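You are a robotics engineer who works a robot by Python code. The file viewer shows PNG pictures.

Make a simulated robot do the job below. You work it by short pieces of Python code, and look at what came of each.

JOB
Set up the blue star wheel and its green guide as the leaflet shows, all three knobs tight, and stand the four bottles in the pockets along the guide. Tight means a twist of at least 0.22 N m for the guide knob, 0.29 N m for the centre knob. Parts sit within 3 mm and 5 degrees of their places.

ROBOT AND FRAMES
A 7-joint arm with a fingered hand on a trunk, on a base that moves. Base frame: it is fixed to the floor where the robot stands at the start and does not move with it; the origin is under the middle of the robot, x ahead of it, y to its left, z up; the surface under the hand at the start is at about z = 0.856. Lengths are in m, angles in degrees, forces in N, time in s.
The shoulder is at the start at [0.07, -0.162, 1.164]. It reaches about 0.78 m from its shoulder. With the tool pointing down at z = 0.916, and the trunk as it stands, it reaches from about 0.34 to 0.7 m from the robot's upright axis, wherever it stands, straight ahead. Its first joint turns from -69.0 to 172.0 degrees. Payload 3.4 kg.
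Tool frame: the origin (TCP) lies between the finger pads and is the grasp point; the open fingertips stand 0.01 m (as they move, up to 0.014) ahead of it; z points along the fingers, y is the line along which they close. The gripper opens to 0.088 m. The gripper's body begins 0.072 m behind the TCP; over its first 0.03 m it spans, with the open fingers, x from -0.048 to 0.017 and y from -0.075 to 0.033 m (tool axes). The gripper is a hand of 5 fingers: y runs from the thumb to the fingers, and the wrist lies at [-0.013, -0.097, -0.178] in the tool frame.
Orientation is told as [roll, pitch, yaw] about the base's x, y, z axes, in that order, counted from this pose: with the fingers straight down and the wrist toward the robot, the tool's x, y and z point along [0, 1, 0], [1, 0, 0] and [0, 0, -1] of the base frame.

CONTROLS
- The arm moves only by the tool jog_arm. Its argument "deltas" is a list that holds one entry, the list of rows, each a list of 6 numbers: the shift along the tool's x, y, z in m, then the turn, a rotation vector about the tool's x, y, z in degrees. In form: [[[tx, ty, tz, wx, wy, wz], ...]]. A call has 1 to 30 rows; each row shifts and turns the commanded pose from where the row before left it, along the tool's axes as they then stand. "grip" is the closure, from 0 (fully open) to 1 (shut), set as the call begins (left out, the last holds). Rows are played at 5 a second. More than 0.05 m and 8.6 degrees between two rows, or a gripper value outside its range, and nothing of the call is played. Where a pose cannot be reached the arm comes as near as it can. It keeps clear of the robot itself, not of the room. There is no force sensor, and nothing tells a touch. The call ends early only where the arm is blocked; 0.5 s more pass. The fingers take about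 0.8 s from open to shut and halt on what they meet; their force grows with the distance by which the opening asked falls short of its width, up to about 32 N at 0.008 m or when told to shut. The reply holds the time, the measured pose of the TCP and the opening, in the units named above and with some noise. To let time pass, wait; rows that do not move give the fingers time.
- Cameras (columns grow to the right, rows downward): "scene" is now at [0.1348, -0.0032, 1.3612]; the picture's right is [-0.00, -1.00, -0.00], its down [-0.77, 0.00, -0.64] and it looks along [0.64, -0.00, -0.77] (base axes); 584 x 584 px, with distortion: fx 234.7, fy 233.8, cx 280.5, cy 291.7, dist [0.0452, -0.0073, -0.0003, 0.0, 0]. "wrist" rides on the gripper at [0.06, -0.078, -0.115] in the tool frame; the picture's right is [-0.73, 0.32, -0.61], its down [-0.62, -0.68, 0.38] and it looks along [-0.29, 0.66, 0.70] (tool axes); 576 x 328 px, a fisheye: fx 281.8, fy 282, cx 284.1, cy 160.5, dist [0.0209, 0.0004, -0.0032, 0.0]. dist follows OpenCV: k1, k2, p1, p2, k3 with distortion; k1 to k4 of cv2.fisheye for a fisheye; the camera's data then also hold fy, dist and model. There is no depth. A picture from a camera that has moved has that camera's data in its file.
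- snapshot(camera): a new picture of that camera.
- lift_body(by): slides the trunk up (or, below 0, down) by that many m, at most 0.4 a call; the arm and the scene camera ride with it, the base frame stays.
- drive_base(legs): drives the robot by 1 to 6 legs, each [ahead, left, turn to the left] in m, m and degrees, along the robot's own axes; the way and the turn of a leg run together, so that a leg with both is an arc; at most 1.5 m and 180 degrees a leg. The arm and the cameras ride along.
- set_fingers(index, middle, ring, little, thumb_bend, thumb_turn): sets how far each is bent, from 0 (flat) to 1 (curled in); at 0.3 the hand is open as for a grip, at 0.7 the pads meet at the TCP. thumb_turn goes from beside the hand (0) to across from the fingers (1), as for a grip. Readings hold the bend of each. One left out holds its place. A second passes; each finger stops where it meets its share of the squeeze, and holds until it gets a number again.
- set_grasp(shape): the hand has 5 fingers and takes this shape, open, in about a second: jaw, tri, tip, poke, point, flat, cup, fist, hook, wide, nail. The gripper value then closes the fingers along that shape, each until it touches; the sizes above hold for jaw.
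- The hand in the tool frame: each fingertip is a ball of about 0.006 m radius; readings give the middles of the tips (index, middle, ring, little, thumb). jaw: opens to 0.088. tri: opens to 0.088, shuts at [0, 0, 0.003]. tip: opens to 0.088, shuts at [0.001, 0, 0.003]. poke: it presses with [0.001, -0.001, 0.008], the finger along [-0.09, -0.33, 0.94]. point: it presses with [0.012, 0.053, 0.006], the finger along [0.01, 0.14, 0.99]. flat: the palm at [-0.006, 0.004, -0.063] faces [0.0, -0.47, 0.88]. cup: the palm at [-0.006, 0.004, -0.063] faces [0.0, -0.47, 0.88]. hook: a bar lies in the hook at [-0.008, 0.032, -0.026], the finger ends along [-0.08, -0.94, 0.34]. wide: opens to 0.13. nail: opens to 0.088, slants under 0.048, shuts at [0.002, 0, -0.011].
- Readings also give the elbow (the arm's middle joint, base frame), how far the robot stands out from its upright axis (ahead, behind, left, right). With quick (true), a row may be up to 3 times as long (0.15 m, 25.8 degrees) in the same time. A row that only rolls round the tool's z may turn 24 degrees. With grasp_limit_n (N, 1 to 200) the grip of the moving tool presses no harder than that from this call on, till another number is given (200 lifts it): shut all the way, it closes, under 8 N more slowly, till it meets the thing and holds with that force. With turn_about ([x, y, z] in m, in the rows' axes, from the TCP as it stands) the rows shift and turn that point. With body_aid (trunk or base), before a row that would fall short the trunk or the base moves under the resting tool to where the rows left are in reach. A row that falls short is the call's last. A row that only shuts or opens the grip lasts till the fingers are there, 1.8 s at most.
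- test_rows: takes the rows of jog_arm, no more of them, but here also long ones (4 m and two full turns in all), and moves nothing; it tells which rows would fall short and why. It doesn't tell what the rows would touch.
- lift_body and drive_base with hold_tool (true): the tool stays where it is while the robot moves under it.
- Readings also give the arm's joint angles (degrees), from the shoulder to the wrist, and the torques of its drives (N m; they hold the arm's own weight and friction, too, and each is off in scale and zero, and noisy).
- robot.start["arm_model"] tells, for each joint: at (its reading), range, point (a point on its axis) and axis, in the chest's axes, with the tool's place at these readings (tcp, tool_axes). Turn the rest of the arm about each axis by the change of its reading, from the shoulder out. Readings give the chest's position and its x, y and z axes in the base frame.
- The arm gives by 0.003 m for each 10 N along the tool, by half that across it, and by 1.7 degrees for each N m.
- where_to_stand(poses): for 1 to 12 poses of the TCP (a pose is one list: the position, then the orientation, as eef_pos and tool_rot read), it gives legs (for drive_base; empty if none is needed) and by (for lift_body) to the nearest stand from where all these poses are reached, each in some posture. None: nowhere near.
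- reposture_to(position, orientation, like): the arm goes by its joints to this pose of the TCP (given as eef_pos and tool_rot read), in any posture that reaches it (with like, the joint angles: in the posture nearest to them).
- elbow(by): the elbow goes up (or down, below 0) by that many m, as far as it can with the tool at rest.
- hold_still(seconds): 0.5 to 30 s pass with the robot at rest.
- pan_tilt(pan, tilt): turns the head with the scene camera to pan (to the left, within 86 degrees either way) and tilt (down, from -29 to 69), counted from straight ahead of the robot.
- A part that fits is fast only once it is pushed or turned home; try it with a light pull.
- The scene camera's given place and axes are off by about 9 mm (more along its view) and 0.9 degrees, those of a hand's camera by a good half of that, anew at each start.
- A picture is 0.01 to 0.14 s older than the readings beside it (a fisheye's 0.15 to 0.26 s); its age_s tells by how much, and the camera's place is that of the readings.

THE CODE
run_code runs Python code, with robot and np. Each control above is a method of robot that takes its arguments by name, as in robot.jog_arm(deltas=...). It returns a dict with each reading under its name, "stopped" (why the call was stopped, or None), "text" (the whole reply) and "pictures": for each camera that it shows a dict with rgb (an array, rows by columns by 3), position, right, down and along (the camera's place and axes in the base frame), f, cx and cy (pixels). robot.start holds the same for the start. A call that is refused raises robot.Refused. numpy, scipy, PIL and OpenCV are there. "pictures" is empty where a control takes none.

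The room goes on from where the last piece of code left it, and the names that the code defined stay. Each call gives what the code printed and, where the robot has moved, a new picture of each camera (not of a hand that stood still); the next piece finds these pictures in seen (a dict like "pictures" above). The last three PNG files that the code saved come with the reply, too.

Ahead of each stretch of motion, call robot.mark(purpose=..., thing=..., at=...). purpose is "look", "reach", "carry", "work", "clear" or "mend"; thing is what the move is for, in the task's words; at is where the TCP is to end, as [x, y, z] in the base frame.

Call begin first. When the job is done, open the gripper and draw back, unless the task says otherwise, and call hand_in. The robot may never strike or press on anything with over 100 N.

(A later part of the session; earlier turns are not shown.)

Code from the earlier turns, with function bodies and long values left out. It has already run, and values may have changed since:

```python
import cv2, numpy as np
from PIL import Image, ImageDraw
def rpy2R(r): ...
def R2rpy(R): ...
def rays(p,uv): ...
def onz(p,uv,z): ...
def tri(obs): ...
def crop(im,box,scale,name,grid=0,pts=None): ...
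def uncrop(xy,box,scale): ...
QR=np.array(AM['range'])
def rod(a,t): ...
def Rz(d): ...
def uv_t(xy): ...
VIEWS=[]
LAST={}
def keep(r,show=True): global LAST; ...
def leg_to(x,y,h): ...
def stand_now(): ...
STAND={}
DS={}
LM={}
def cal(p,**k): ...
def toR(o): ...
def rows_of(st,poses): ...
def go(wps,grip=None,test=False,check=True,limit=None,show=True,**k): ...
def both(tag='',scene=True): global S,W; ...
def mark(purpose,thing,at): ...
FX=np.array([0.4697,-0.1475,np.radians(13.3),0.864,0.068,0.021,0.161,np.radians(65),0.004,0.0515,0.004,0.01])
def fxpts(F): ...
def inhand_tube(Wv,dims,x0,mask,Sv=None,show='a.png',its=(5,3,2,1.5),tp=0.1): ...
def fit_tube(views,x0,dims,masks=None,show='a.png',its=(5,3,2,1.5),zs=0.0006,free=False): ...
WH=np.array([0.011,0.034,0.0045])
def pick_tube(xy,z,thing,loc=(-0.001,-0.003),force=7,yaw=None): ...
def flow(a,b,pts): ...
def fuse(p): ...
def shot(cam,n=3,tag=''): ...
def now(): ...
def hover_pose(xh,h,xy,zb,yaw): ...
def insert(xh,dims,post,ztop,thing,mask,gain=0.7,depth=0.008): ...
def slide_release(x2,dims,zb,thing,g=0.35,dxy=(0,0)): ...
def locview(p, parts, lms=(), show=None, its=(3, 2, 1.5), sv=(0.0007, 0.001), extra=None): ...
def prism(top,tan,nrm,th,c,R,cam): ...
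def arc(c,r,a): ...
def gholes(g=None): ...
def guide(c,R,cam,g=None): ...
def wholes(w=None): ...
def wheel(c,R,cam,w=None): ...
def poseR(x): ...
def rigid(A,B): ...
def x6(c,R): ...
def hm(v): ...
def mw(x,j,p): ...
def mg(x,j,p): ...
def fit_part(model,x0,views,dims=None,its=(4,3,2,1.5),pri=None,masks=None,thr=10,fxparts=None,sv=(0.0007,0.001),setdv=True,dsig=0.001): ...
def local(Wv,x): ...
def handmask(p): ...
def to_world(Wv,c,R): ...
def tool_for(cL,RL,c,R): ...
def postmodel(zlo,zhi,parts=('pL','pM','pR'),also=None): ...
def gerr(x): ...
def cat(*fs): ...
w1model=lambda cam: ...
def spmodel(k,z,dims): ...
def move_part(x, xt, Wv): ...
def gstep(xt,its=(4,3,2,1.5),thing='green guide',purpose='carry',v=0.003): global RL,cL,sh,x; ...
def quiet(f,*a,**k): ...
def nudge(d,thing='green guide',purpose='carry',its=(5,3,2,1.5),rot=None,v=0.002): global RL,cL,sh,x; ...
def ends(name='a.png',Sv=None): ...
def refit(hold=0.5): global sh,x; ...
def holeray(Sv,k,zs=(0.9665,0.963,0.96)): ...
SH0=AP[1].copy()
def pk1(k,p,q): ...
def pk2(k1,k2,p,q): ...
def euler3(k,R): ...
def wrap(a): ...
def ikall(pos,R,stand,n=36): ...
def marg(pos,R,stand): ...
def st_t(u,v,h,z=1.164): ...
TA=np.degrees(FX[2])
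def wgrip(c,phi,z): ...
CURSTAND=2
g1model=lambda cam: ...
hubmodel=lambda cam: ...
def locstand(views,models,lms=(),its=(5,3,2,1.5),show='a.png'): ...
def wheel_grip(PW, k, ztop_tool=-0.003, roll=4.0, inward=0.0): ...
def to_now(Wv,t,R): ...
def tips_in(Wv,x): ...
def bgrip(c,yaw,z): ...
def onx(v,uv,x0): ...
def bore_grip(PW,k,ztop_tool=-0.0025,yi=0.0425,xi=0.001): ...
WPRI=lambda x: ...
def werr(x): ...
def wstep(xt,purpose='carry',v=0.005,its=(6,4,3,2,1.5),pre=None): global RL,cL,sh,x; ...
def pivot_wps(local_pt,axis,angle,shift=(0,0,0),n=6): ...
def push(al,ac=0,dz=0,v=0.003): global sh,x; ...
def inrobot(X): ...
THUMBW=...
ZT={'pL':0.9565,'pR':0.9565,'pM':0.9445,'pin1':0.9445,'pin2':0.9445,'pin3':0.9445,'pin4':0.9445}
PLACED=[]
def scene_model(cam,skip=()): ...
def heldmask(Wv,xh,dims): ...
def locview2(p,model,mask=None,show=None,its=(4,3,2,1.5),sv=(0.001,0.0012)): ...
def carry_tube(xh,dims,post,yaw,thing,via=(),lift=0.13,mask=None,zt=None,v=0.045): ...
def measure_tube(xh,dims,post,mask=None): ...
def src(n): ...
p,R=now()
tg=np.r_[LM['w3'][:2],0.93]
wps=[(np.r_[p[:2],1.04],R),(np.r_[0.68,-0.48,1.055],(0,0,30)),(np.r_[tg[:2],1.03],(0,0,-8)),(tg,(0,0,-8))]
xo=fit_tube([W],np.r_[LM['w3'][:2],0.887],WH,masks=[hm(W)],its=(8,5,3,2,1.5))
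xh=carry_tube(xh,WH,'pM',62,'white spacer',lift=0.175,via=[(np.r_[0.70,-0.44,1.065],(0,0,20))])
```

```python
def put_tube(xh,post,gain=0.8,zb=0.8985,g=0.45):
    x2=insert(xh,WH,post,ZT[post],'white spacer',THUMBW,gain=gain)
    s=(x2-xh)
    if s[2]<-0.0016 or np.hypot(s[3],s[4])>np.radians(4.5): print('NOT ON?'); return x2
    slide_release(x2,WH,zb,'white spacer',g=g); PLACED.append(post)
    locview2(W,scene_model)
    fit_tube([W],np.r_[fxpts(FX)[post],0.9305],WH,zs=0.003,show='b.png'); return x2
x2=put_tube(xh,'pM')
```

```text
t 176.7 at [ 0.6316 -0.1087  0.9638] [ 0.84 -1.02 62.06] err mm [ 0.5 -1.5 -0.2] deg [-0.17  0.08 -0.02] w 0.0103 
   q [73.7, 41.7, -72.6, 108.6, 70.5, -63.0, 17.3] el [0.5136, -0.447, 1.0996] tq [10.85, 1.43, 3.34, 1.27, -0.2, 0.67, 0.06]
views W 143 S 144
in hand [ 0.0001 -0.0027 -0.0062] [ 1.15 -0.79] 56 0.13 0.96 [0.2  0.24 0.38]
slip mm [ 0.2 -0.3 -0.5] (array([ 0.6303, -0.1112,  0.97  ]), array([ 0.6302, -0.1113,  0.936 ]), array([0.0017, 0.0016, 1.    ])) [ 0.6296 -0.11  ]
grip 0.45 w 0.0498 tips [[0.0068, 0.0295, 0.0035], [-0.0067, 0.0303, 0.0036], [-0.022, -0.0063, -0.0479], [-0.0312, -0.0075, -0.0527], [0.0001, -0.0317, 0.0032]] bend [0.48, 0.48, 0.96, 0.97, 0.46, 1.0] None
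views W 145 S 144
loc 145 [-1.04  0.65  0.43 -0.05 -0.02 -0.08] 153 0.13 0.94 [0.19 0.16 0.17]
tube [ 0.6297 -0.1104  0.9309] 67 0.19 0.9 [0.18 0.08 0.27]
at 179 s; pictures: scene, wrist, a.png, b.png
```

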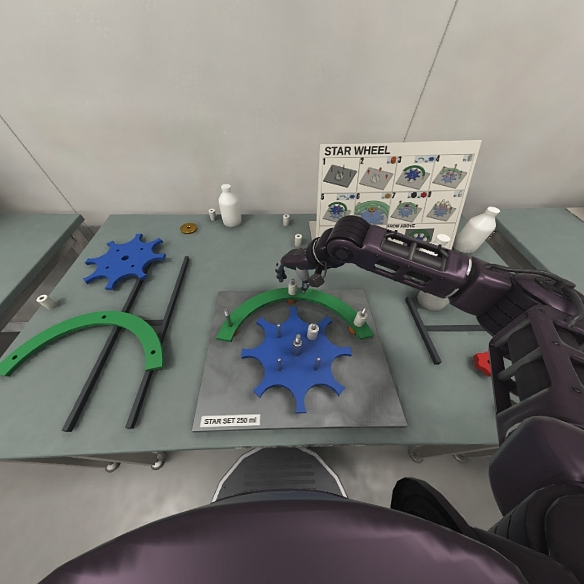

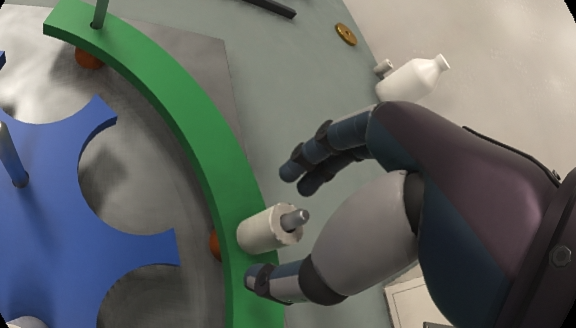

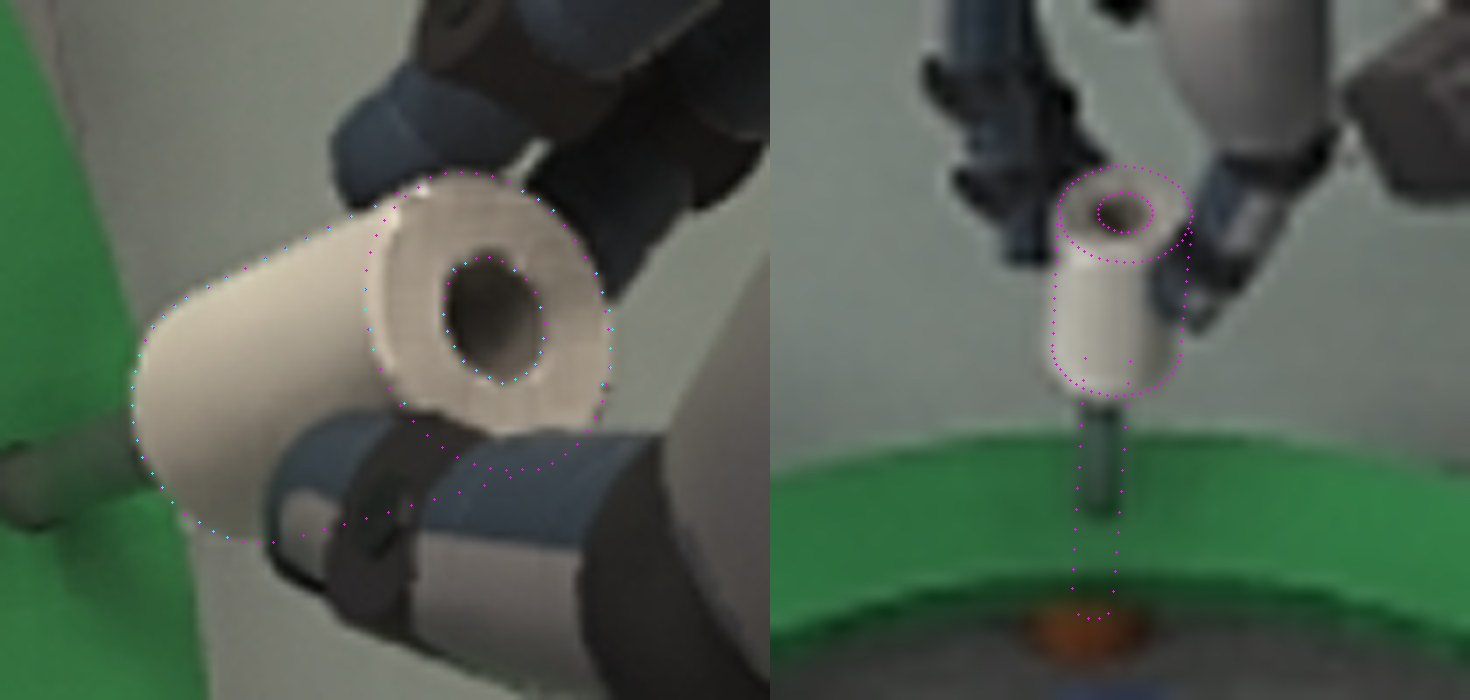

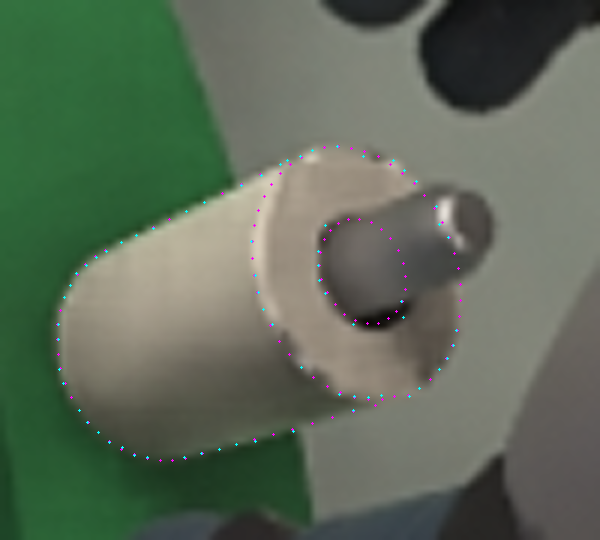

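```python
import time
t0=time.time()
d=fxpts(FX)
def bestyaw(xy,zs,st,yaws):
    o=[]
    for y in yaws:
        m=min(int(r[0][0]) if r else -1 for r in (ikall(np.r_[xy[:2],z],rpy2R((0,0,y)),st,n=12) for z in zs))
        o.append((m,y))
    return max(o)
def shoulder(st): return np.array(st[:2])+(Rz(st[2])@SH0)[:2]
def col_u(u,h):
    hr=np.radians(h-TA if np.isscalar(TA) and TA>1 else h-13.1); return u-0.07*np.cos(hr)+0.135*abs(np.sin(hr))
print(TA)
res=[]
for h in (13,28,43,58):
  for u in (-0.04,-0.08):
    if col_u(u,h)>-0.03: continue
    for v in (0.15,0.22,0.30):
        st=st_t(u,v,h); sh_=shoulder(st); row={}
        for k in ('w4','w5','w6','w7','washer'):
            dd=LM[k][:2]-sh_; a=np.degrees(np.arctan2(dd[1],dd[0]))
            row[k]=(round(np.linalg.norm(dd),3),)+bestyaw(LM[k],(0.88,),st,[round(a+x) for x in (-20,0,20)])
        for k in ('pL','pin1','pin3','pin4'):
            dd=d[k]-sh_
            row[k]=(round(np.linalg.norm(dd),3),)+bestyaw(d[k],(0.925,1.0),st,range(-30,181,30))
        print(h,u,v,uv_t(sh_).round(3),row)
print(time.time()-t0)
```

```text
13.089802098105116
13 -0.04 0.15 [ 0.03  -0.009] {'w4': (np.float64(0.692), -1, 98), 'w5': (np.float64(0.532), 37, 31), 'w6': (np.float64(0.642), 37, 14), 'w7': (np.float64(0.734), -1, 55), 'washer': (np.float64(0.715), -1, 63), 'pL': (np.float64(0.254), 14, 150), 'pin1': (np.float64(0.175), 7, 180), 'pin3': (np.float64(0.1), -1, 180), 'pin4': (np.float64(0.106), -1, 180)}
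13 -0.04 0.22 [0.03  0.061] {'w4': (np.float64(0.63), -1, 95), 'w5': (np.float64(0.539), 41, 23), 'w6': (np.float64(0.645), 35, 8), 'w7': (np.float64(0.71), -1, 50), 'washer': (np.float64(0.683), -1, 58), 'pL': (np.float64(0.219), 15, 180), 'pin1': (np.float64(0.171), 4, 180), 'pin3': (np.float64(0.137), -1, 180), 'pin4': (np.float64(0.099), -1, 180)}
13 -0.04 0.3 [0.03  0.141] {'w4': (np.float64(0.56), 5, 91), 'w5': (np.float64(0.559), 42, 15), 'w6': (np.float64(0.657), 20, 1), 'w7': (np.float64(0.691), -1, 44), 'washer': (np.float64(0.654), 18, 31), 'pL': (np.float64(0.201), 7, 150), 'pin1': (np.float64(0.199), 9, 120), 'pin3': (np.float64(0.202), 11, 150), 'pin4': (np.float64(0.142), 0, 150)}
13 -0.08 0.15 [-0.01  -0.009] {'w4': (np.float64(0.71), -1, 95), 'w5': (np.float64(0.572), 41, 31), 'w6': (np.float64(0.682), -1, 34), 'w7': (np.float64(0.771), -1, 54), 'washer': (np.float64(0.75), -1, 61), 'pL': (np.float64(0.287), 16, 150), 'pin1': (np.float64(0.214), 12, 150), 'pin3': (np.float64(0.139), 0, 180), 'pin4': (np.float64(0.144), 0, 180)}
13 -0.08 0.22 [-0.01   0.061] {'w4': (np.float64(0.65), -1, 92), 'w5': (np.float64(0.579), 43, 24), 'w6': (np.float64(0.685), -1, 28), 'w7': (np.float64(0.749), -1, 49), 'washer': (np.float64(0.719), -1, 56), 'pL': (np.float64(0.256), 19, 150), 'pin1': (np.float64(0.211), 4, 150), 'pin3': (np.float64(0.167), 6, 150), 'pin4': (np.float64(0.138), 0, 180)}
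13 -0.08 0.3 [-0.01   0.141] {'w4': (np.float64(0.583), 4, 88), 'w5': (np.float64(0.597), 41, 16), 'w6': (np.float64(0.696), -1, 22), 'w7': (np.float64(0.73), -1, 43), 'washer': (np.float64(0.692), -1, 50), 'pL': (np.float64(0.241), 13, 150), 'pin1': (np.float64(0.234), 11, 90), 'pin3': (np.float64(0.224), 13, 90), 'pin4': (np.float64(0.171), 7, 150)}
28 -0.04 0.15 [0.068 0.014] {'w4': (np.float64(0.655), -1, 100), 'w5': (np.float64(0.495), 40, 28), 'w6': (np.float64(0.604), 41, 32), 'w7': (np.float64(0.689), -1, 55), 'washer': (np.float64(0.669), -1, 63), 'pL': (np.float64(0.209), 12, 180), 'pin1': (np.float64(0.132), -1, 180), 'pin3': (np.float64(0.077), -1, 180), 'pin4': (np.float64(0.061), -1, 180)}
28 -0.04 0.22 [0.068 0.084] {'w4': (np.float64(0.591), 7, 97), 'w5': (np.float64(0.506), 39, 20), 'w6': (np.float64(0.609), 40, 25), 'w7': (np.float64(0.666), -1, 49), 'washer': (np.float64(0.638), 34, 37), 'pL': (np.float64(0.174), 6, 180), 'pin1': (np.float64(0.139), 0, 180), 'pin3': (np.float64(0.134), -1, 180), 'pin4': (np.float64(0.074), -1, 180)}
28 -0.04 0.3 [0.068 0.164] {'w4': (np.float64(0.521), 24, 94), 'w5': (np.float64(0.53), 39, 11), 'w6': (np.float64(0.625), 39, 18), 'w7': (np.float64(0.649), 31, 22), 'washer': (np.float64(0.61), 43, 50), 'pL': (np.float64(0.163), 3, 150), 'pin1': (np.float64(0.182), 10, 150), 'pin3': (np.float64(0.209), 11, 150), 'pin4': (np.float64(0.14), 0, 120)}
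28 -0.08 0.15 [0.028 0.014] {'w4': (np.float64(0.672), -1, 97), 'w5': (np.float64(0.534), 41, 28), 'w6': (np.float64(0.644), 36, 12), 'w7': (np.float64(0.726), -1, 54), 'washer': (np.float64(0.705), -1, 61), 'pL': (np.float64(0.242), 17, 180), 'pin1': (np.float64(0.172), 3, 180), 'pin3': (np.float64(0.11), -1, 180), 'pin4': (np.float64(0.1), -1, 180)}
28 -0.08 0.22 [0.028 0.084] {'w4': (np.float64(0.61), 6, 94), 'w5': (np.float64(0.545), 40, 21), 'w6': (np.float64(0.649), 32, 6), 'w7': (np.float64(0.705), -1, 48), 'washer': (np.float64(0.675), -1, 56), 'pL': (np.float64(0.212), 10, 180), 'pin1': (np.float64(0.177), 6, 150), 'pin3': (np.float64(0.155), 3, 150), 'pin4': (np.float64(0.108), -1, 180)}
28 -0.08 0.3 [0.028 0.164] {'w4': (np.float64(0.541), 24, 90), 'w5': (np.float64(0.567), 39, 13), 'w6': (np.float64(0.663), -1, 19), 'w7': (np.float64(0.688), -1, 42), 'washer': (np.float64(0.648), 32, 29), 'pL': (np.float64(0.203), 6, 120), 'pin1': (np.float64(0.213), 14, 120), 'pin3': (np.float64(0.223), 12, 120), 'pin4': (np.float64(0.16), 4, 150)}
43 -0.04 0.15 [0.1   0.047] {'w4': (np.float64(0.613), 13, 102), 'w5': (np.float64(0.468), 23, 3), 'w6': (np.float64(0.574), 39, 29), 'w7': (np.float64(0.648), 32, 33), 'washer': (np.float64(0.626), 41, 61), 'pL': (np.float64(0.164), 2, 180), 'pin1': (np.float64(0.1), -1, 180), 'pin3': (np.float64(0.087), -1, 180), 'pin4': (np.float64(0.028), -1, 180)}
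43 -0.04 0.22 [0.1   0.117] {'w4': (np.float64(0.549), 29, 99), 'w5': (np.float64(0.484), 27, -5), 'w6': (np.float64(0.583), 38, 22), 'w7': (np.float64(0.627), 39, 47), 'washer': (np.float64(0.596), 43, 56), 'pL': (np.float64(0.134), -1, 180), 'pin1': (np.float64(0.127), -1, 180), 'pin3': (np.float64(0.156), 3, 120), 'pin4': (np.float64(0.084), -1, 180)}
43 -0.04 0.3 [0.1   0.197] {'w4': (np.float64(0.477), 27, 95), 'w5': (np.float64(0.515), 45, 7), 'w6': (np.float64(0.604), 37, 14), 'w7': (np.float64(0.613), 40, 40), 'washer': (np.float64(0.57), 42, 48), 'pL': (np.float64(0.14), 0, 180), 'pin1': (np.float64(0.188), 11, 120), 'pin3': (np.float64(0.235), 14, 150), 'pin4': (np.float64(0.162), 5, 120)}
43 -0.08 0.15 [0.06  0.047] {'w4': (np.float64(0.629), 12, 78), 'w5': (np.float64(0.507), 38, 24), 'w6': (np.float64(0.614), 39, 29), 'w7': (np.float64(0.686), -1, 52), 'washer': (np.float64(0.662), -1, 60), 'pL': (np.float64(0.198), 6, 180), 'pin1': (np.float64(0.139), 0, 180), 'pin3': (np.float64(0.106), -1, 180), 'pin4': (np.float64(0.067), -1, 180)}
43 -0.08 0.22 [0.06  0.117] {'w4': (np.float64(0.566), 30, 95), 'w5': (np.float64(0.523), 32, -3), 'w6': (np.float64(0.622), 38, 23), 'w7': (np.float64(0.666), -1, 46), 'washer': (np.float64(0.633), 37, 34), 'pL': (np.float64(0.173), 1, 180), 'pin1': (np.float64(0.161), 5, 150), 'pin3': (np.float64(0.167), 6, 120), 'pin4': (np.float64(0.104), -1, 180)}
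43 -0.08 0.3 [0.06  0.197] {'w4': (np.float64(0.497), 28, 91), 'w5': (np.float64(0.551), 30, -11), 'w6': (np.float64(0.642), 36, -24), 'w7': (np.float64(0.653), 27, 19), 'washer': (np.float64(0.609), 41, 47), 'pL': (np.float64(0.178), 9, 180), 'pin1': (np.float64(0.212), 12, 120), 'pin3': (np.float64(0.243), 13, 180), 'pin4': (np.float64(0.173), 8, 120)}
58 -0.08 0.15 [0.082 0.087] {'w4': (np.float64(0.584), 34, 98), 'w5': (np.float64(0.493), 41, 19), 'w6': (np.float64(0.596), 37, 25), 'w7': (np.float64(0.653), 27, 29), 'washer': (np.float64(0.625), 40, 57), 'pL': (np.float64(0.161), 3, 180), 'pin1': (np.float64(0.127), -1, 180), 'pin3': (np.float64(0.131), -1, 180), 'pin4': (np.float64(0.066), -1, 180)}
58 -0.08 0.22 [0.082 0.157] {'w4': (np.float64(0.521), 31, 95), 'w5': (np.float64(0.515), 40, -8), 'w6': (np.float64(0.61), 37, -21), 'w7': (np.float64(0.637), 35, 23), 'washer': (np.float64(0.599), 40, 51), 'pL': (np.float64(0.149), 2, 180), 'pin1': (np.float64(0.168), 6, 150), 'pin3': (np.float64(0.198), 11, 120), 'pin4': (np.float64(0.128), -1, 180)}
58 -0.08 0.3 [0.082 0.237] {'w4': (np.float64(0.452), 27, 91), 'w5': (np.float64(0.549), 37, 4), 'w6': (np.float64(0.634), 43, -8), 'w7': (np.float64(0.628), 37, 36), 'washer': (np.float64(0.579), 39, 44), 'pL': (np.float64(0.174), 8, 150), 'pin1': (np.float64(0.232), 15, 180), 'pin3': (np.float64(0.277), 17, 180), 'pin4': (np.float64(0.205), 11, 150)}
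8.26956582069397
at 179 s; pictures: none, as the robot has not moved
```

```python
print(QR.tolist(), LAST.keys()); print({k:LAST[k] for k in LAST if 'stands' in k or 'out' in k})
def equiv(pos,R,stD,stA=None):
    stA=stand_now() if stA is None else stA
    Q=Rz(stA[2]-stD[2]); return Q@(np.array(pos)-[stD[0],stD[1],stD[3]])+[stA[0],stA[1],stA[3]], Q@toR(R)
def test_from(stD,seq,start=None):
    wps=[equiv(p,R,stD) for p,R in seq]
    st0=now(); rows=rows_of(st0,wps)
    return robot.test_rows(deltas=[[list(map(float,r)) for r in rows]])['text']
for (u,v,h) in ((-0.08,0.32,58),(-0.07,0.31,50)):
    st=st_t(u,v,h); print(u,v,h,col_u(u,h),np.hypot(u-0.05,v-0.597))
    for k in ('pL','pin1','pin3','pin4'):
        for y in (75,90,105,120,135,150,165,180):
            o=ikall(np.r_[d[k],0.925],rpy2R((0,0,y)),st); o2=ikall(np.r_[d[k],1.0],rpy2R((0,0,y)),st)
            if o and o2 and min(o[0][0],o2[0][0])>7: print('  ',k,y,int(o[0][0]),int(o2[0][0]),o[0][1].round(),o[0][2].round(2))
```

```text
[[-66.0, 170.0], [-23.0, 147.0], [-147.0, 147.0], [2.0, 144.0], [-164.0, 164.0], [-81.0, 81.0], [-172.0, 172.0]] dict_keys(['stopped', 'text', 'time_s', 'eef_pos', 'tool_rot', 'grip_width', 'shape', 'bend', 'fingertips', 'joint angles', 'joint torques', 'elbow', "joints allow a turn about the tool's z of", 'trunk travel left (down, up)', 'robot x, y, heading', 'stands out', 'chest position', 'chest axes', 'head pan, tilt'])
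{"joints allow a turn about the tool's z of": [150.0, -90.0], 'stands out': [0.556, 0.261, 0.261, 0.416]}
-0.08 0.32 58 -0.03426531264775014 0.30598856187772766
   pL 120 10 9 [ 138.   43.   99.  133. -122.  -63.  147.] [0.61 0.08 1.31]
   pL 135 12 10 [ 134.   40.  104.  132. -128.  -61.  142.] [0.61 0.11 1.31]
   pL 150 12 11 [ 120.   33.  108.  131. -127.  -66.  129.] [0.61 0.17 1.28]
   pL 165 11 10 [ 118.   28.  111.  132. -130.  -62.  122.] [0.6  0.2  1.28]
   pL 180 10 8 [ 107.   19.  111.  134. -125.  -64.  107.] [0.59 0.25 1.24]
   pin1 135 17 7 [ 149.   55.   82.  116. -142.  -63.  141.] [0.6  0.01 1.3 ]
   pin1 150 18 11 [ 142.   52.   89.  118. -146.  -59.  133.] [0.61 0.03 1.3 ]
   pin1 165 22 13 [ 124.   48.   97.  121. -139.  -59.  115.] [0.63 0.09 1.27]
   pin1 180 19 15 [ 108.   42.  102.  124. -131.  -58.   95.] [0.63 0.14 1.23]
   pin3 150 18 11 [ 147.   66.   69.  110. -144.  -62.  116.] [ 0.61 -0.03  1.26]
   pin3 165 20 14 [ 120.   64.   87.  114. -135.  -60.   96.] [0.63 0.01 1.22]
   pin3 180 24 22 [ 113.   60.   93.  119. -130.  -52.   82.] [0.64 0.04 1.21]
   pin4 135 19 13 [ 151.   60.   71.  124. -139.  -59.  124.] [ 0.6  -0.02  1.28]
   pin4 150 17 15 [ 125.   58.   87.  127. -132.  -60.  106.] [0.63 0.03 1.25]
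   pin4 165 13 12 [ 104.   53.   99.  130. -123.  -61.   87.] [0.64 0.08 1.2 ]
   pin4 180 9 7 [  87.   46.  106.  135. -113.  -64.   67.] [0.64 0.12 1.15]
-0.07 0.31 50 -0.044894500369231524 0.31107716084598686
   pL 150 8 7 [ 114.   19.  115.  135. -121.  -70.  128.] [0.61 0.18 1.27]
   pL 165 8 7 [ 112.   13.  117.  135. -124.  -66.  121.] [0.59 0.2  1.27]
   pin1 105 15 9 [ 155.   51.   83.  124. -132.  -62.  155.] [ 0.58 -0.06  1.32]
   pin1 120 20 9 [ 149.   49.   89.  123. -138.  -61.  150.] [ 0.6  -0.04  1.32]
   pin1 135 21 12 [ 143.   47.   96.  123. -143.  -58.  143.] [ 0.6  -0.01  1.32]
   pin1 150 19 11 [ 127.   42.  102.  124. -138.  -60.  127.] [0.63 0.04 1.29]
   pin1 165 17 14 [ 114.   35.  106.  126. -133.  -61.  110.] [0.64 0.1  1.25]
   pin1 180 14 13 [ 102.   27.  107.  129. -125.  -62.   93.] [0.64 0.15 1.21]
   pin3 135 18 9 [ 146.   59.   77.  114. -143.  -63.  128.] [ 0.6  -0.07  1.28]
   pin3 150 19 11 [ 138.   56.   84.  117. -145.  -56.  118.] [ 0.61 -0.05  1.28]
   pin3 165 22 18 [ 117.   52.   95.  121. -135.  -55.   97.] [ 0.64 -0.    1.24]
   pin3 180 17 16 [  89.   45.  104.  126. -117.  -63.   70.] [0.65 0.05 1.16]
   pin4 105 13 7 [ 146.   59.   74.  130. -126.  -68.  133.] [ 0.6  -0.07  1.28]
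   pin4 120 14 12 [ 137.   56.   83.  130. -129.  -64.  125.] [ 0.61 -0.05  1.28]
   pin4 135 12 11 [ 115.   52.   96.  131. -125.  -68.  110.] [0.64 0.   1.23]
   pin4 150 10 9 [ 110.   47.  100.  133. -125.  -62.  100.] [0.65 0.04 1.23]
at 179 s; pictures: none, as the robot has not moved
```

```python
def marg2(pos,R,st,n=24,full=False):
    o=[r for r in ikall(pos,toR(R),st,n=n) if r[1][2]<10 and r[1][4]>0 and r[2][2]>1.03]
    if full: return o[0] if o else None
    return int(o[0][0]) if o else -1
def yrow(xy,zs,st,yaws): return {y:min(marg2(np.r_[xy[:2],z],(0,0,y),st) for z in zs) for y in yaws}
def showst(u,v,h,z=1.164,items=('pL','pin1','pin3','pin4','w4','w5','w6','w7','washer')):
    st=st_t(u,v,h,z); print('STAND',u,v,h,z,'sh',uv_t(shoulder(st)).round(3),'col %.3f leg %.3f'%(col_u(u,h),np.hypot(u-0.05,v-0.597)))
    for k in items:
        r=yrow(d[k],(0.925,1.0),st,range(-15,181,15)) if k in d else yrow(LM[k],(0.88,0.95),st,range(-45,136,15))
        print('   ',k,{y:m for y,m in r.items() if m>7})
print(LAST['trunk travel left (down, up)'])
showst(-0.04,0.15,13); showst(-0.04,0.3,28); showst(-0.04,0.3,28,1.32,('pL','pin1','pin3','pin4')); showst(-0.2,0.28,25); showst(-0.15,0.3,25)
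```

```text
[-0.652, 0.288]
STAND -0.04 0.15 13 1.164 sh [ 0.03  -0.009] col -0.110 leg 0.456
    pL {135: 9, 150: 14, 165: 19, 180: 13}
    pin1 {}
    pin3 {}
    pin4 {}
    w4 {}
    w5 {-30: 14, -15: 13, 0: 23, 15: 29, 30: 31, 45: 33, 60: 36, 75: 28, 90: 15}
    w6 {-15: 23, 0: 28, 15: 34, 30: 29}
    w7 {}
    washer {}
STAND -0.04 0.3 28 1.164 sh [0.068 0.164] col -0.073 leg 0.310
    pL {}
    pin1 {120: 9, 135: 10, 150: 10}
    pin3 {}
    pin4 {}
    w4 {45: 11, 60: 15, 75: 21, 90: 24, 105: 24, 120: 23, 135: 19}
    w5 {-30: 9, -15: 19, 0: 28, 15: 34, 30: 36, 45: 30, 60: 21, 75: 12}
    w6 {-45: 13, -30: 20, -15: 26, 0: 29, 15: 33, 30: 31}
    w7 {0: 26, 15: 30, 30: 28}
    washer {-15: 14, 0: 19, 15: 25, 30: 34, 45: 37, 60: 38, 75: 28}
STAND -0.04 0.3 28 1.32 sh [0.068 0.164] col -0.073 leg 0.310
    pL {150: 12, 165: 13, 180: 11}
    pin1 {75: 8, 90: 13, 105: 15, 120: 17, 135: 18}
    pin3 {105: 11, 120: 17, 135: 23, 150: 20, 165: 16, 180: 14}
    pin4 {105: 9, 120: 9, 135: 9, 150: 8}
STAND -0.2 0.28 25 1.164 sh [-0.099  0.139] col -0.241 leg 0.404
    pL {60: 10, 75: 16, 90: 22, 105: 18, 120: 10, 135: 10}
    pin1 {45: 9, 60: 15, 75: 21, 90: 22}
    pin3 {45: 10, 60: 16, 75: 21, 90: 19, 105: 11}
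    pin4 {75: 8, 90: 13, 105: 17, 120: 14}
    w4 {}
    w5 {}
    w6 {}
    w7 {}
    washer {}
STAND -0.15 0.3 25 1.164 sh [-0.049  0.159] col -0.191 leg 0.358
    pL {105: 17, 120: 10}
    pin1 {60: 9, 75: 15, 90: 20, 105: 20}
    pin3 {45: 8, 60: 11, 75: 14, 90: 14, 105: 14}
    pin4 {90: 9, 105: 12, 120: 13}
    w4 {45: 13, 60: 16, 75: 18, 90: 17, 105: 15}
    w5 {-45: 16, -30: 23, -15: 30, 0: 31, 15: 30}
    w6 {}
    w7 {}
    washer {}
at 179 s; pictures: none, as the robot has not moved
```

```python
def rolled(yaw,roll):  # lean the hand toward its own +x by roll
    R=rpy2R((0,0,yaw)); return R@rod([0,1,0],np.radians(-roll))
Rr=rolled(0,20); print('wrist offset',Rr@np.array([-0.013,-0.097,-0.178]))
stD=st_t(-0.04,0.30,28); stB=st_t(-0.15,0.30,25)
p,R=now(); pA=np.r_[p[:2],1.04]
def carried(p,R,stA,stD): return equiv(p,R,stA,stD)
pD,RD=carried(pA,R,stand_now(),stD); print('hand at D',pD,uv_t(pD),R2rpy(RD))
w6=LM['w6'][:2]; w7=LM['w7'][:2]
for y1 in (120,135,150):
    seq=[(pD,RD),(np.r_[w6,1.03],(0,0,10)),(np.r_[w6,0.88],(0,0,10)),(np.r_[w6,1.01],(0,0,10)),(np.r_[0.68,-0.10,1.03],(0,0,70)),(np.r_[d['pin1'],1.02],(0,0,y1)),(np.r_[d['pin1'],0.925],(0,0,y1))]
    print(y1,test_from(stD,seq))
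for y in (15,25,35):
    print(y,marg2(np.r_[w7,0.88],rolled(y,20),stD),marg2(np.r_[w7,1.0],rolled(y,20),stD))
for y in range(60,151,15): print(y,[marg2(np.r_[d['pL'],z],rolled(y,20),stB) for z in (0.925,1.0)])
```

```text
wrist offset [-0.097   0.0487  0.1717]
hand at D [0.6707 0.2984 1.0375] [0.4565 0.3885] [ 0.9028 -1.0294 76.8552]
120 every row is in reach
fingertips at the last pose, as now bent (base frame): [[0.348, -0.423, 0.922], [0.362, -0.419, 0.922], [0.385, -0.451, 0.974], [0.394, -0.449, 0.979], [0.371, -0.48, 0.923]]
135 every row is in reach
fingertips at the last pose, as now bent (base frame): [[0.342, -0.428, 0.922], [0.354, -0.421, 0.922], [0.384, -0.445, 0.974], [0.393, -0.441, 0.979], [0.378, -0.477, 0.923]]
150 every row is in reach
fingertips at the last pose, as now bent (base frame): [[0.337, -0.434, 0.922], [0.347, -0.424, 0.922], [0.382, -0.44, 0.974], [0.39, -0.433, 0.979], [0.385, -0.472, 0.923]]
15 -1 21
25 30 22
35 35 27
60 [-1, -1]
75 [-1, -1]
90 [1, -1]
105 [4, 5]
120 [-1, 11]
135 [-1, -1]
150 [11, 7]
at 179 s; pictures: scene, wrist
```

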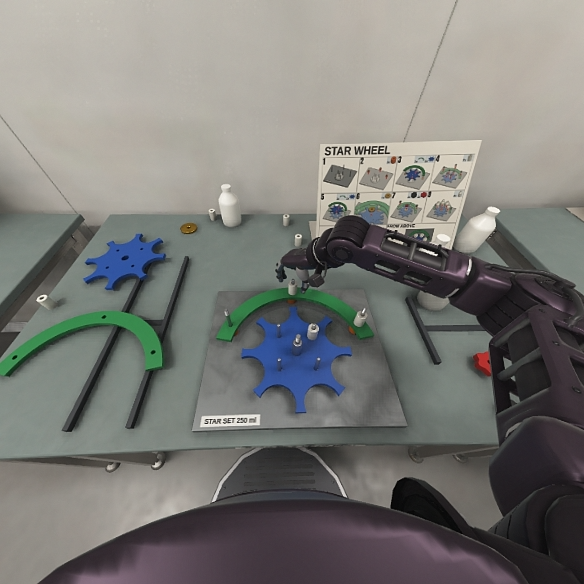

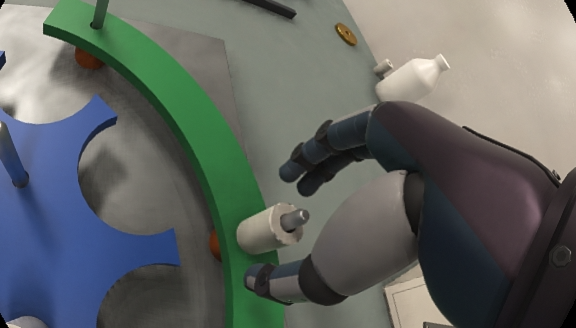

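```python
for (u,v,h) in ((-0.15,0.30,25),(-0.17,0.28,28),(-0.18,0.30,35),(-0.16,0.25,25),(-0.17,0.33,38)):
    st=st_t(u,v,h); print('STAND',u,v,h,uv_t(shoulder(st)).round(3))
    for k in ('pL','pin3','pin4'):
        r={y:min(marg2(np.r_[d[k],z],rolled(y,17),st) for z in (0.93,1.0)) for y in range(0,181,15)}
        r0=yrow(d[k],(0.93,1.0),st,range(0,181,15))
        print('  ',k,'rolled',{y:m for y,m in r.items() if m>5},'flat',{y:m for y,m in r0.items() if m>7})
    for k in ('w4','w5'): print('  ',k,{y:m for y,m in yrow(LM[k],(0.88,0.95),st,range(-45,136,15)).items() if m>7})
```

```text
STAND -0.15 0.3 25 [-0.049  0.159]
   pL rolled {135: 14} flat {105: 17, 120: 10}
   pin3 rolled {75: 7, 90: 11, 105: 14, 120: 13, 135: 7} flat {45: 8, 60: 11, 75: 14, 90: 14, 105: 14}
   pin4 rolled {120: 10, 135: 13, 150: 13} flat {90: 9, 105: 12, 120: 13}
   w4 {45: 13, 60: 16, 75: 18, 90: 17, 105: 15}
   w5 {-45: 16, -30: 23, -15: 30, 0: 31, 15: 30}
STAND -0.17 0.28 28 [-0.062  0.144]
   pL rolled {135: 15, 150: 6} flat {105: 18, 120: 11}
   pin3 rolled {75: 6, 90: 10, 105: 14, 120: 12, 135: 9} flat {60: 11, 75: 14, 90: 16, 105: 14, 120: 9}
   pin4 rolled {120: 9, 135: 13, 150: 11} flat {90: 8, 105: 12, 120: 15, 135: 9}
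   w4 {45: 12, 60: 15, 75: 17, 90: 16, 105: 11}
   w5 {-30: 22, -15: 30, 0: 32, 15: 21}
STAND -0.18 0.3 35 [-0.056  0.178]
   pL rolled {105: 10, 120: 17, 135: 19, 150: 9} flat {75: 10, 90: 16, 105: 21}
   pin3 rolled {105: 7, 120: 10, 135: 7} flat {90: 10, 105: 9, 120: 9}
   pin4 rolled {105: 8, 120: 12, 135: 14, 150: 9} flat {75: 9, 90: 12, 105: 14, 120: 16, 135: 10}
   w4 {15: 10, 30: 18, 45: 23, 60: 28, 75: 31, 90: 31, 105: 28, 120: 22}
   w5 {-30: 23, -15: 29, 0: 26}
STAND -0.16 0.25 25 [-0.059  0.109]
   pL rolled {120: 12, 135: 18, 150: 12, 165: 11} flat {90: 11, 105: 17, 120: 17, 135: 11, 150: 10}
   pin3 rolled {90: 6, 105: 11, 120: 16, 135: 11, 150: 10} flat {75: 10, 90: 14, 105: 16, 120: 13}
   pin4 rolled {135: 7, 150: 11} flat {120: 9}
   w4 {}
   w5 {-45: 16, -30: 20, -15: 28, 0: 30, 15: 33, 30: 19}
STAND -0.17 0.33 38 [-0.04   0.215]
   pL rolled {105: 12, 120: 18, 135: 19, 150: 12} flat {75: 11, 90: 17, 105: 22, 120: 18}
   pin3 rolled {120: 7} flat {105: 8}
   pin4 rolled {120: 6, 135: 8, 150: 8} flat {105: 9, 120: 9, 135: 10}
   w4 {0: 9, 15: 16, 30: 16, 45: 26, 60: 28, 75: 33, 90: 38, 105: 36, 120: 28, 135: 19}
   w5 {-30: 24, -15: 31, 0: 26}
at 179 s; pictures: none, as the robot has not moved
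```

```python
print([(v['id'],v['cam'],v['tag'],STAND.get(v['id'])) for v in VIEWS if v['cam']=='scene'][:14])
Sv=shot('scene',5,'leaf'); STAND[Sv['id']]=CURSTAND
a=crop(VIEWS[136]['rgb'],(190,130,350,270),7,'a.png')
b=crop(VIEWS[141]['rgb'],(300,20,500,328),4,'b.png')
print({k:v for k,v in LM.items() if 'lea' in k or k.startswith('l') or k.startswith('b')})
```

```text
[(1, 'scene', 'start', 0), (3, 'scene', 'A', 1), (5, 'scene', 'A2', 1), (7, 'scene', 'pre_o1', 1), (9, 'scene', 'hover_o1', 1), (12, 'scene', 'grip_o1', 1), (14, 'scene', 'hover_pL', 1), (16, 'scene', 'hover_pL2', 1), (18, 'scene', 'ins_pL', 1), (20, 'scene', 'down_pL', 1), (23, 'scene', 'hover_o2', 1), (27, 'scene', 'hover_pM', 1), (29, 'scene', 'ins_pM', 1), (32, 'scene', 'hover_o3', 1)]
{'b1': array([ 0.8056, -0.4539,  0.984 ]), 'b2': array([ 0.7066, -0.468 ,  0.9849]), 'lfBL': array([ 0.8136, -0.1509,  0.8578]), 'lfBR': array([ 0.9094, -0.5577,  0.8566])}
at 179 s; pictures: a.png, b.png
```

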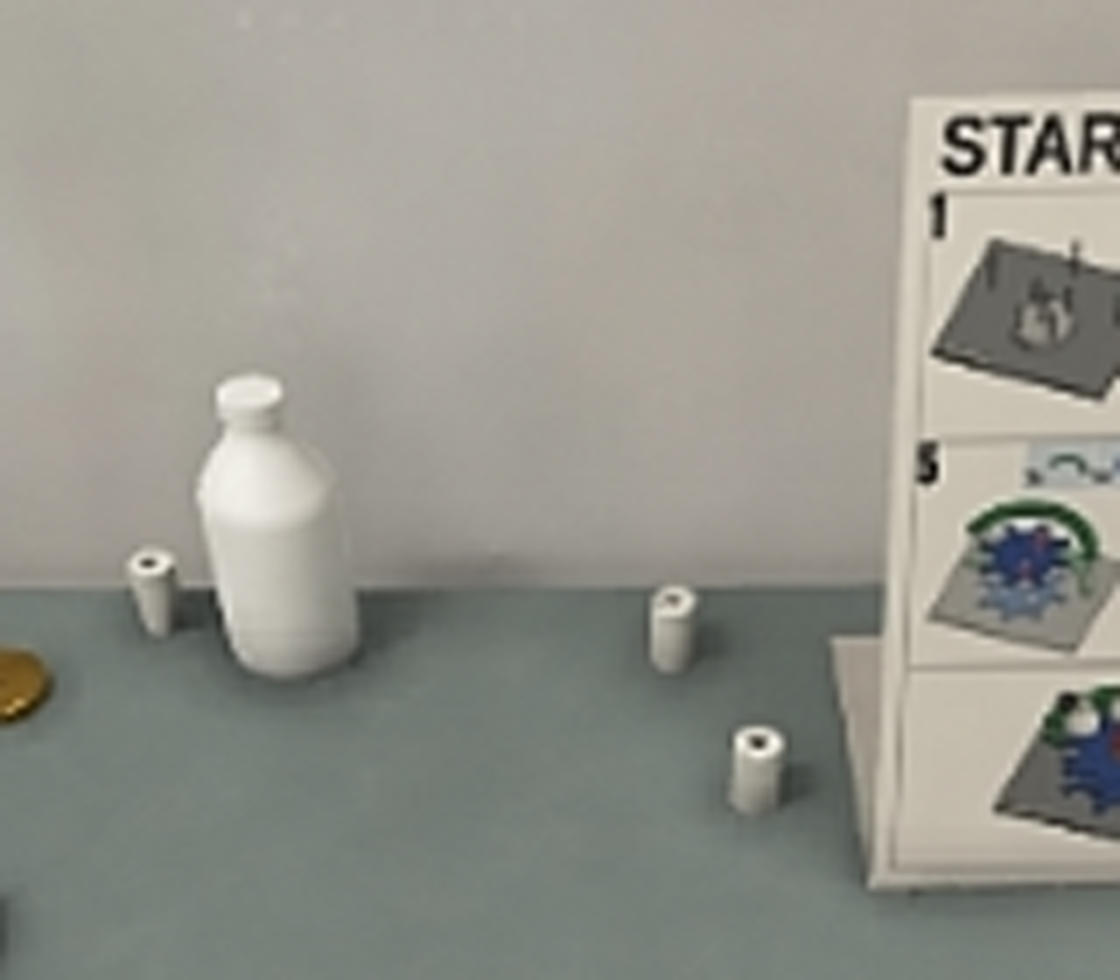

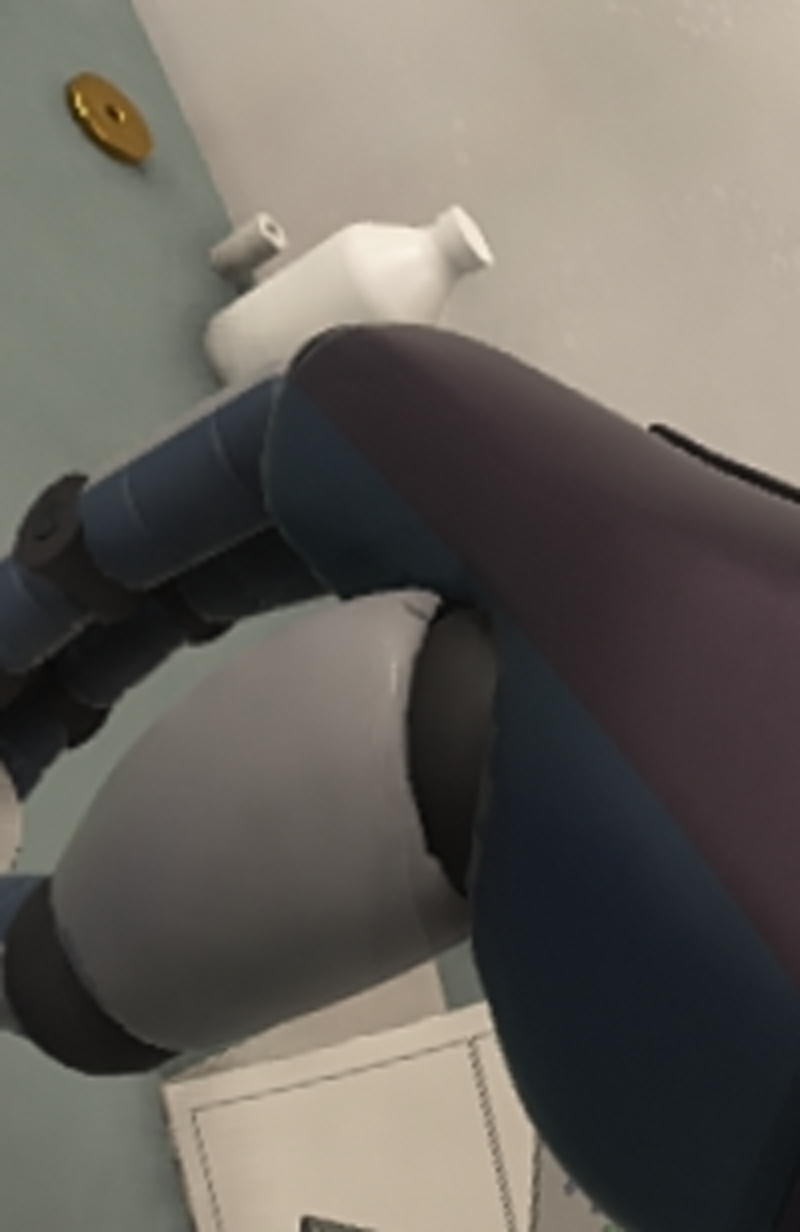

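```python
s=cal(VIEWS[136]); w=cal(VIEWS[141])
def us(xy): return uncrop(xy,(190,130),7)
def uw(xy): return uncrop(xy,(300,20),4)
for k,a,b in (('b4',(250,393),(474,236)),('w7',(150,562),(271,231))):
    X,e=tri([(s,us(a)),(w,uw(b))])[:2]; print(k,X,uv_t(X),e)
print('b4 on z', onz(s,us((250,393)),0.9845), 'w7',onz(s,us((150,562)),0.887),onz(w,uw((271,231)),0.887))
for k,a in (('w5',(758,741)),('w6',(673,600))): X=onz(s,us(a),0.887); print(k,X,uv_t(X),LM[k])
for a in ((868,888),(830,637)): X=onz(s,us(a),0.856); print('base corner',X,uv_t(X))
X=onz(w,uw((163,1083)),0.858); print(X,uv_t(X))
r=rays(s,us((910,98))[None])[0]; 
for z in (1.05,1.1,1.15): X=onz(s,us((910,98)),z); print(z,X,uv_t(X))
print('wall/table back edge',uv_t(onz(s,us((500,587)),0.853)))
```

```text
b4 [0.9356 0.1616 0.9869] [0.6836 0.1952] [0.0006, 0.0006]
w7 [0.942  0.2372 0.8873] [0.7069 0.2674] [0.0003, 0.0003]
b4 on z [0.9389 0.1636 0.9845] w7 [0.943  0.2376 0.887 ] [0.9419 0.2375 0.887 ]
w5 [ 0.8666 -0.0873  0.887 ] [ 0.56   -0.0316] [ 0.8674 -0.0872  0.8862]
w6 [ 0.9673 -0.028   0.887 ] [0.6715 0.0034] [ 0.9677 -0.0278  0.887 ]
base corner [ 0.8136 -0.1477  0.856 ] [ 0.4946 -0.0784]
base corner [ 0.9979 -0.1053  0.856 ] [ 0.6838 -0.0789]
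[ 0.8148 -0.149   0.858 ] [ 0.4955 -0.0799]
1.05 [ 1.1478 -0.104   1.05  ] [ 0.83   -0.1115]
1.1 [ 1.0054 -0.1127  1.1   ] [ 0.6894 -0.0878]
1.15 [ 0.8629 -0.1215  1.15  ] [ 0.5487 -0.064 ]
wall/table back edge [0.7367 0.0936]
at 179 s; pictures: none, as the robot has not moved
```

```python
ims=[VIEWS[1]['rgb'][:300],VIEWS[3]['rgb'][:300],VIEWS[136]['rgb'][:300]]
print([VIEWS[i]['r'].get('robot x, y, heading') for i in (1,3,136)],[VIEWS[i]['r'].get('head pan, tilt') for i in (1,3,136)])
im=np.vstack(ims); Image.fromarray(cv2.resize(im,None,fx=1.6,fy=1.6,interpolation=cv2.INTER_CUBIC)).save('a.png')
Image.fromarray(cv2.resize(VIEWS[138]['rgb'],None,fx=2,fy=2,interpolation=cv2.INTER_CUBIC)).save('b.png')
```

```text
[[-0.0015, 0.0005, -0.0], [0.1478, -0.2663, 13.3], [0.128, -0.1789, 13.4]] [[-0.2, 50.6], [-0.2, 50.6], [-0.2, 50.6]]
at 179 s; pictures: a.png, b.png
```

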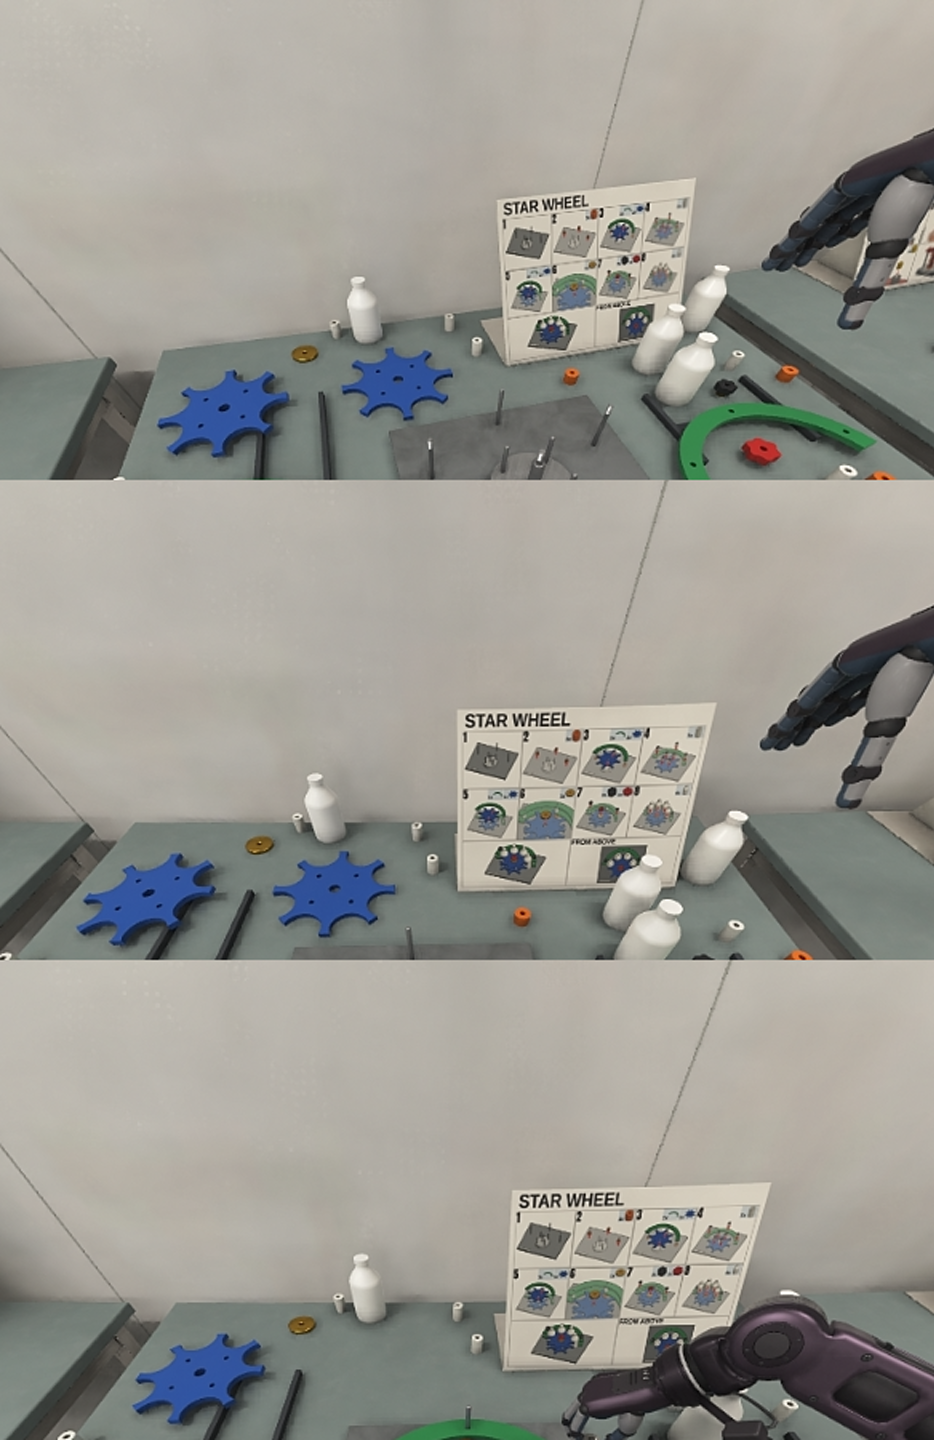

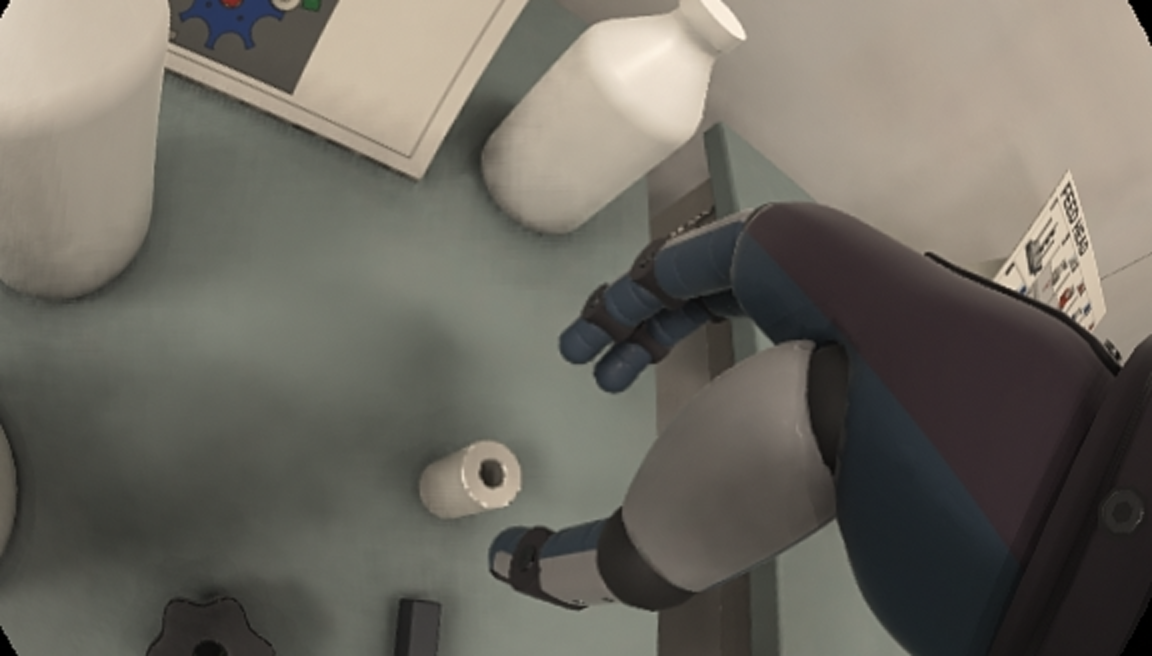

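```python
def seam(v,p0,p1):
    g=VIEWS[v]['rgb'].astype(float).mean(2); out=[]
    for t in np.linspace(0,1,20):
        u,vv=np.array(p0)*(1-t)+np.array(p1)*t; r=int(round(vv)); c=int(round(u)); row=g[r,c-5:c+6]; wgt=np.clip(np.median(row)-row-3,0,None)
        if wgt.sum()>5: out.append(((wgt*np.arange(c-5,c+6)).sum()/wgt.sum(),r))
    q=cal(VIEWS[v]); D=np.array([rays(q,np.array([o]))[0] if np.ndim(rays(q,np.array([o])))==2 else rays(q,np.array([o]))[1][0] for o in out])
    a=np.arctan2(D[:,1],D[:,0]); return q['position'][:2],np.median(a),a.std()
L=[seam(1,(640/1.6,8/1.6),(598/1.6,178/1.6)),seam(3,(663/1.6,(490-480)/1.6),(605/1.6,(695-480)/1.6)),seam(136,(728/1.6,(970-960)/1.6),(650/1.6,(1175-960)/1.6))]
print(L)
A=np.array([[-np.sin(a),np.cos(a)] for c,a,s_ in L]); b=np.array([A[i]@L[i][0] for i in range(3)])
X=np.linalg.lstsq(A,b,rcond=None)[0]; print(X,uv_t(X),A@X-b)
```

```text
[(array([ 0.1288, -0.0077]), np.float64(-0.32967123694943357), np.float64(0.00028968956551299644)), (array([ 0.2813, -0.2472]), np.float64(-0.1300540267632693), np.float64(0.00038138063478932436)), (array([ 0.2577, -0.1585]), np.float64(-0.2211400993514514), np.float64(0.0005133331611693737))]
[ 1.1678 -0.3632] [ 0.7909 -0.3685] [ 0.  0. -0.]
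at 179 s; pictures: none, as the robot has not moved
```

```python
LM['b4']=np.array([0.937,0.162,0.985]); LM['w7']=np.array([0.942,0.2374,0.887])
p,R=now(); pA=np.r_[p[:2],1.03]
mark('clear','white spacer',pA); go([(pA,R)],v=0.045)
mark('reach','white spacer',np.r_[LM['w6'][:2],0.93])
r=keep(robot.drive_base(legs=[leg_to(*stD[:3])])); print(r['robot x, y, heading'],stD,r['text'][:300])
CURSTAND=3; DS[3]=np.zeros(3); both('D')
```

```text
t 181.5 at [ 0.6317 -0.1082  1.0296] [ 0.88 -0.95 62.16] err mm [ 0.4  0.4 -0.4] deg [-0.08  0.02 -0.  ] w 0.0494 
   q [80.5, 40.7, -69.1, 108.1, 77.3, -69.5, 17.6] el [0.5208, -0.4425, 1.1347] tq [10.91, 0.98, 3.32, 1.0, -0.22, 0.7, 0.08]
t 183.9 pos [0.6765, 0.2954, 1.0294] rot [1.1, -1.3, 76.7] w 0.0494 q [80.3, 40.9, -69.0, 108.1, 77.2, -69.2, 17.5] stop None
[0.2091, 0.1001, 28.0] (np.float64(0.207126688066439), np.float64(0.09977505353555138), 28, 1.164) time_s: 183.9
eef_pos: [0.6765, 0.2954, 1.0294]
tool_rot: [1.1, -1.3, 76.7]
grip_width: 0.0494
shape: tri
bend: [0.48, 0.48, 0.95, 0.97, 0.47, 1.0]
fingertips: [[0.0068, 0.0295, 0.0035], [-0.0067, 0.0303, 0.0036], [-0.021, -0.0057, -0.0467], [-0.031, -0.0057, -0.0524], [0.0001, -0.0317, 0.0032]]
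joi
views W 147 S 148
at 184 s; pictures: scene, wrist
```

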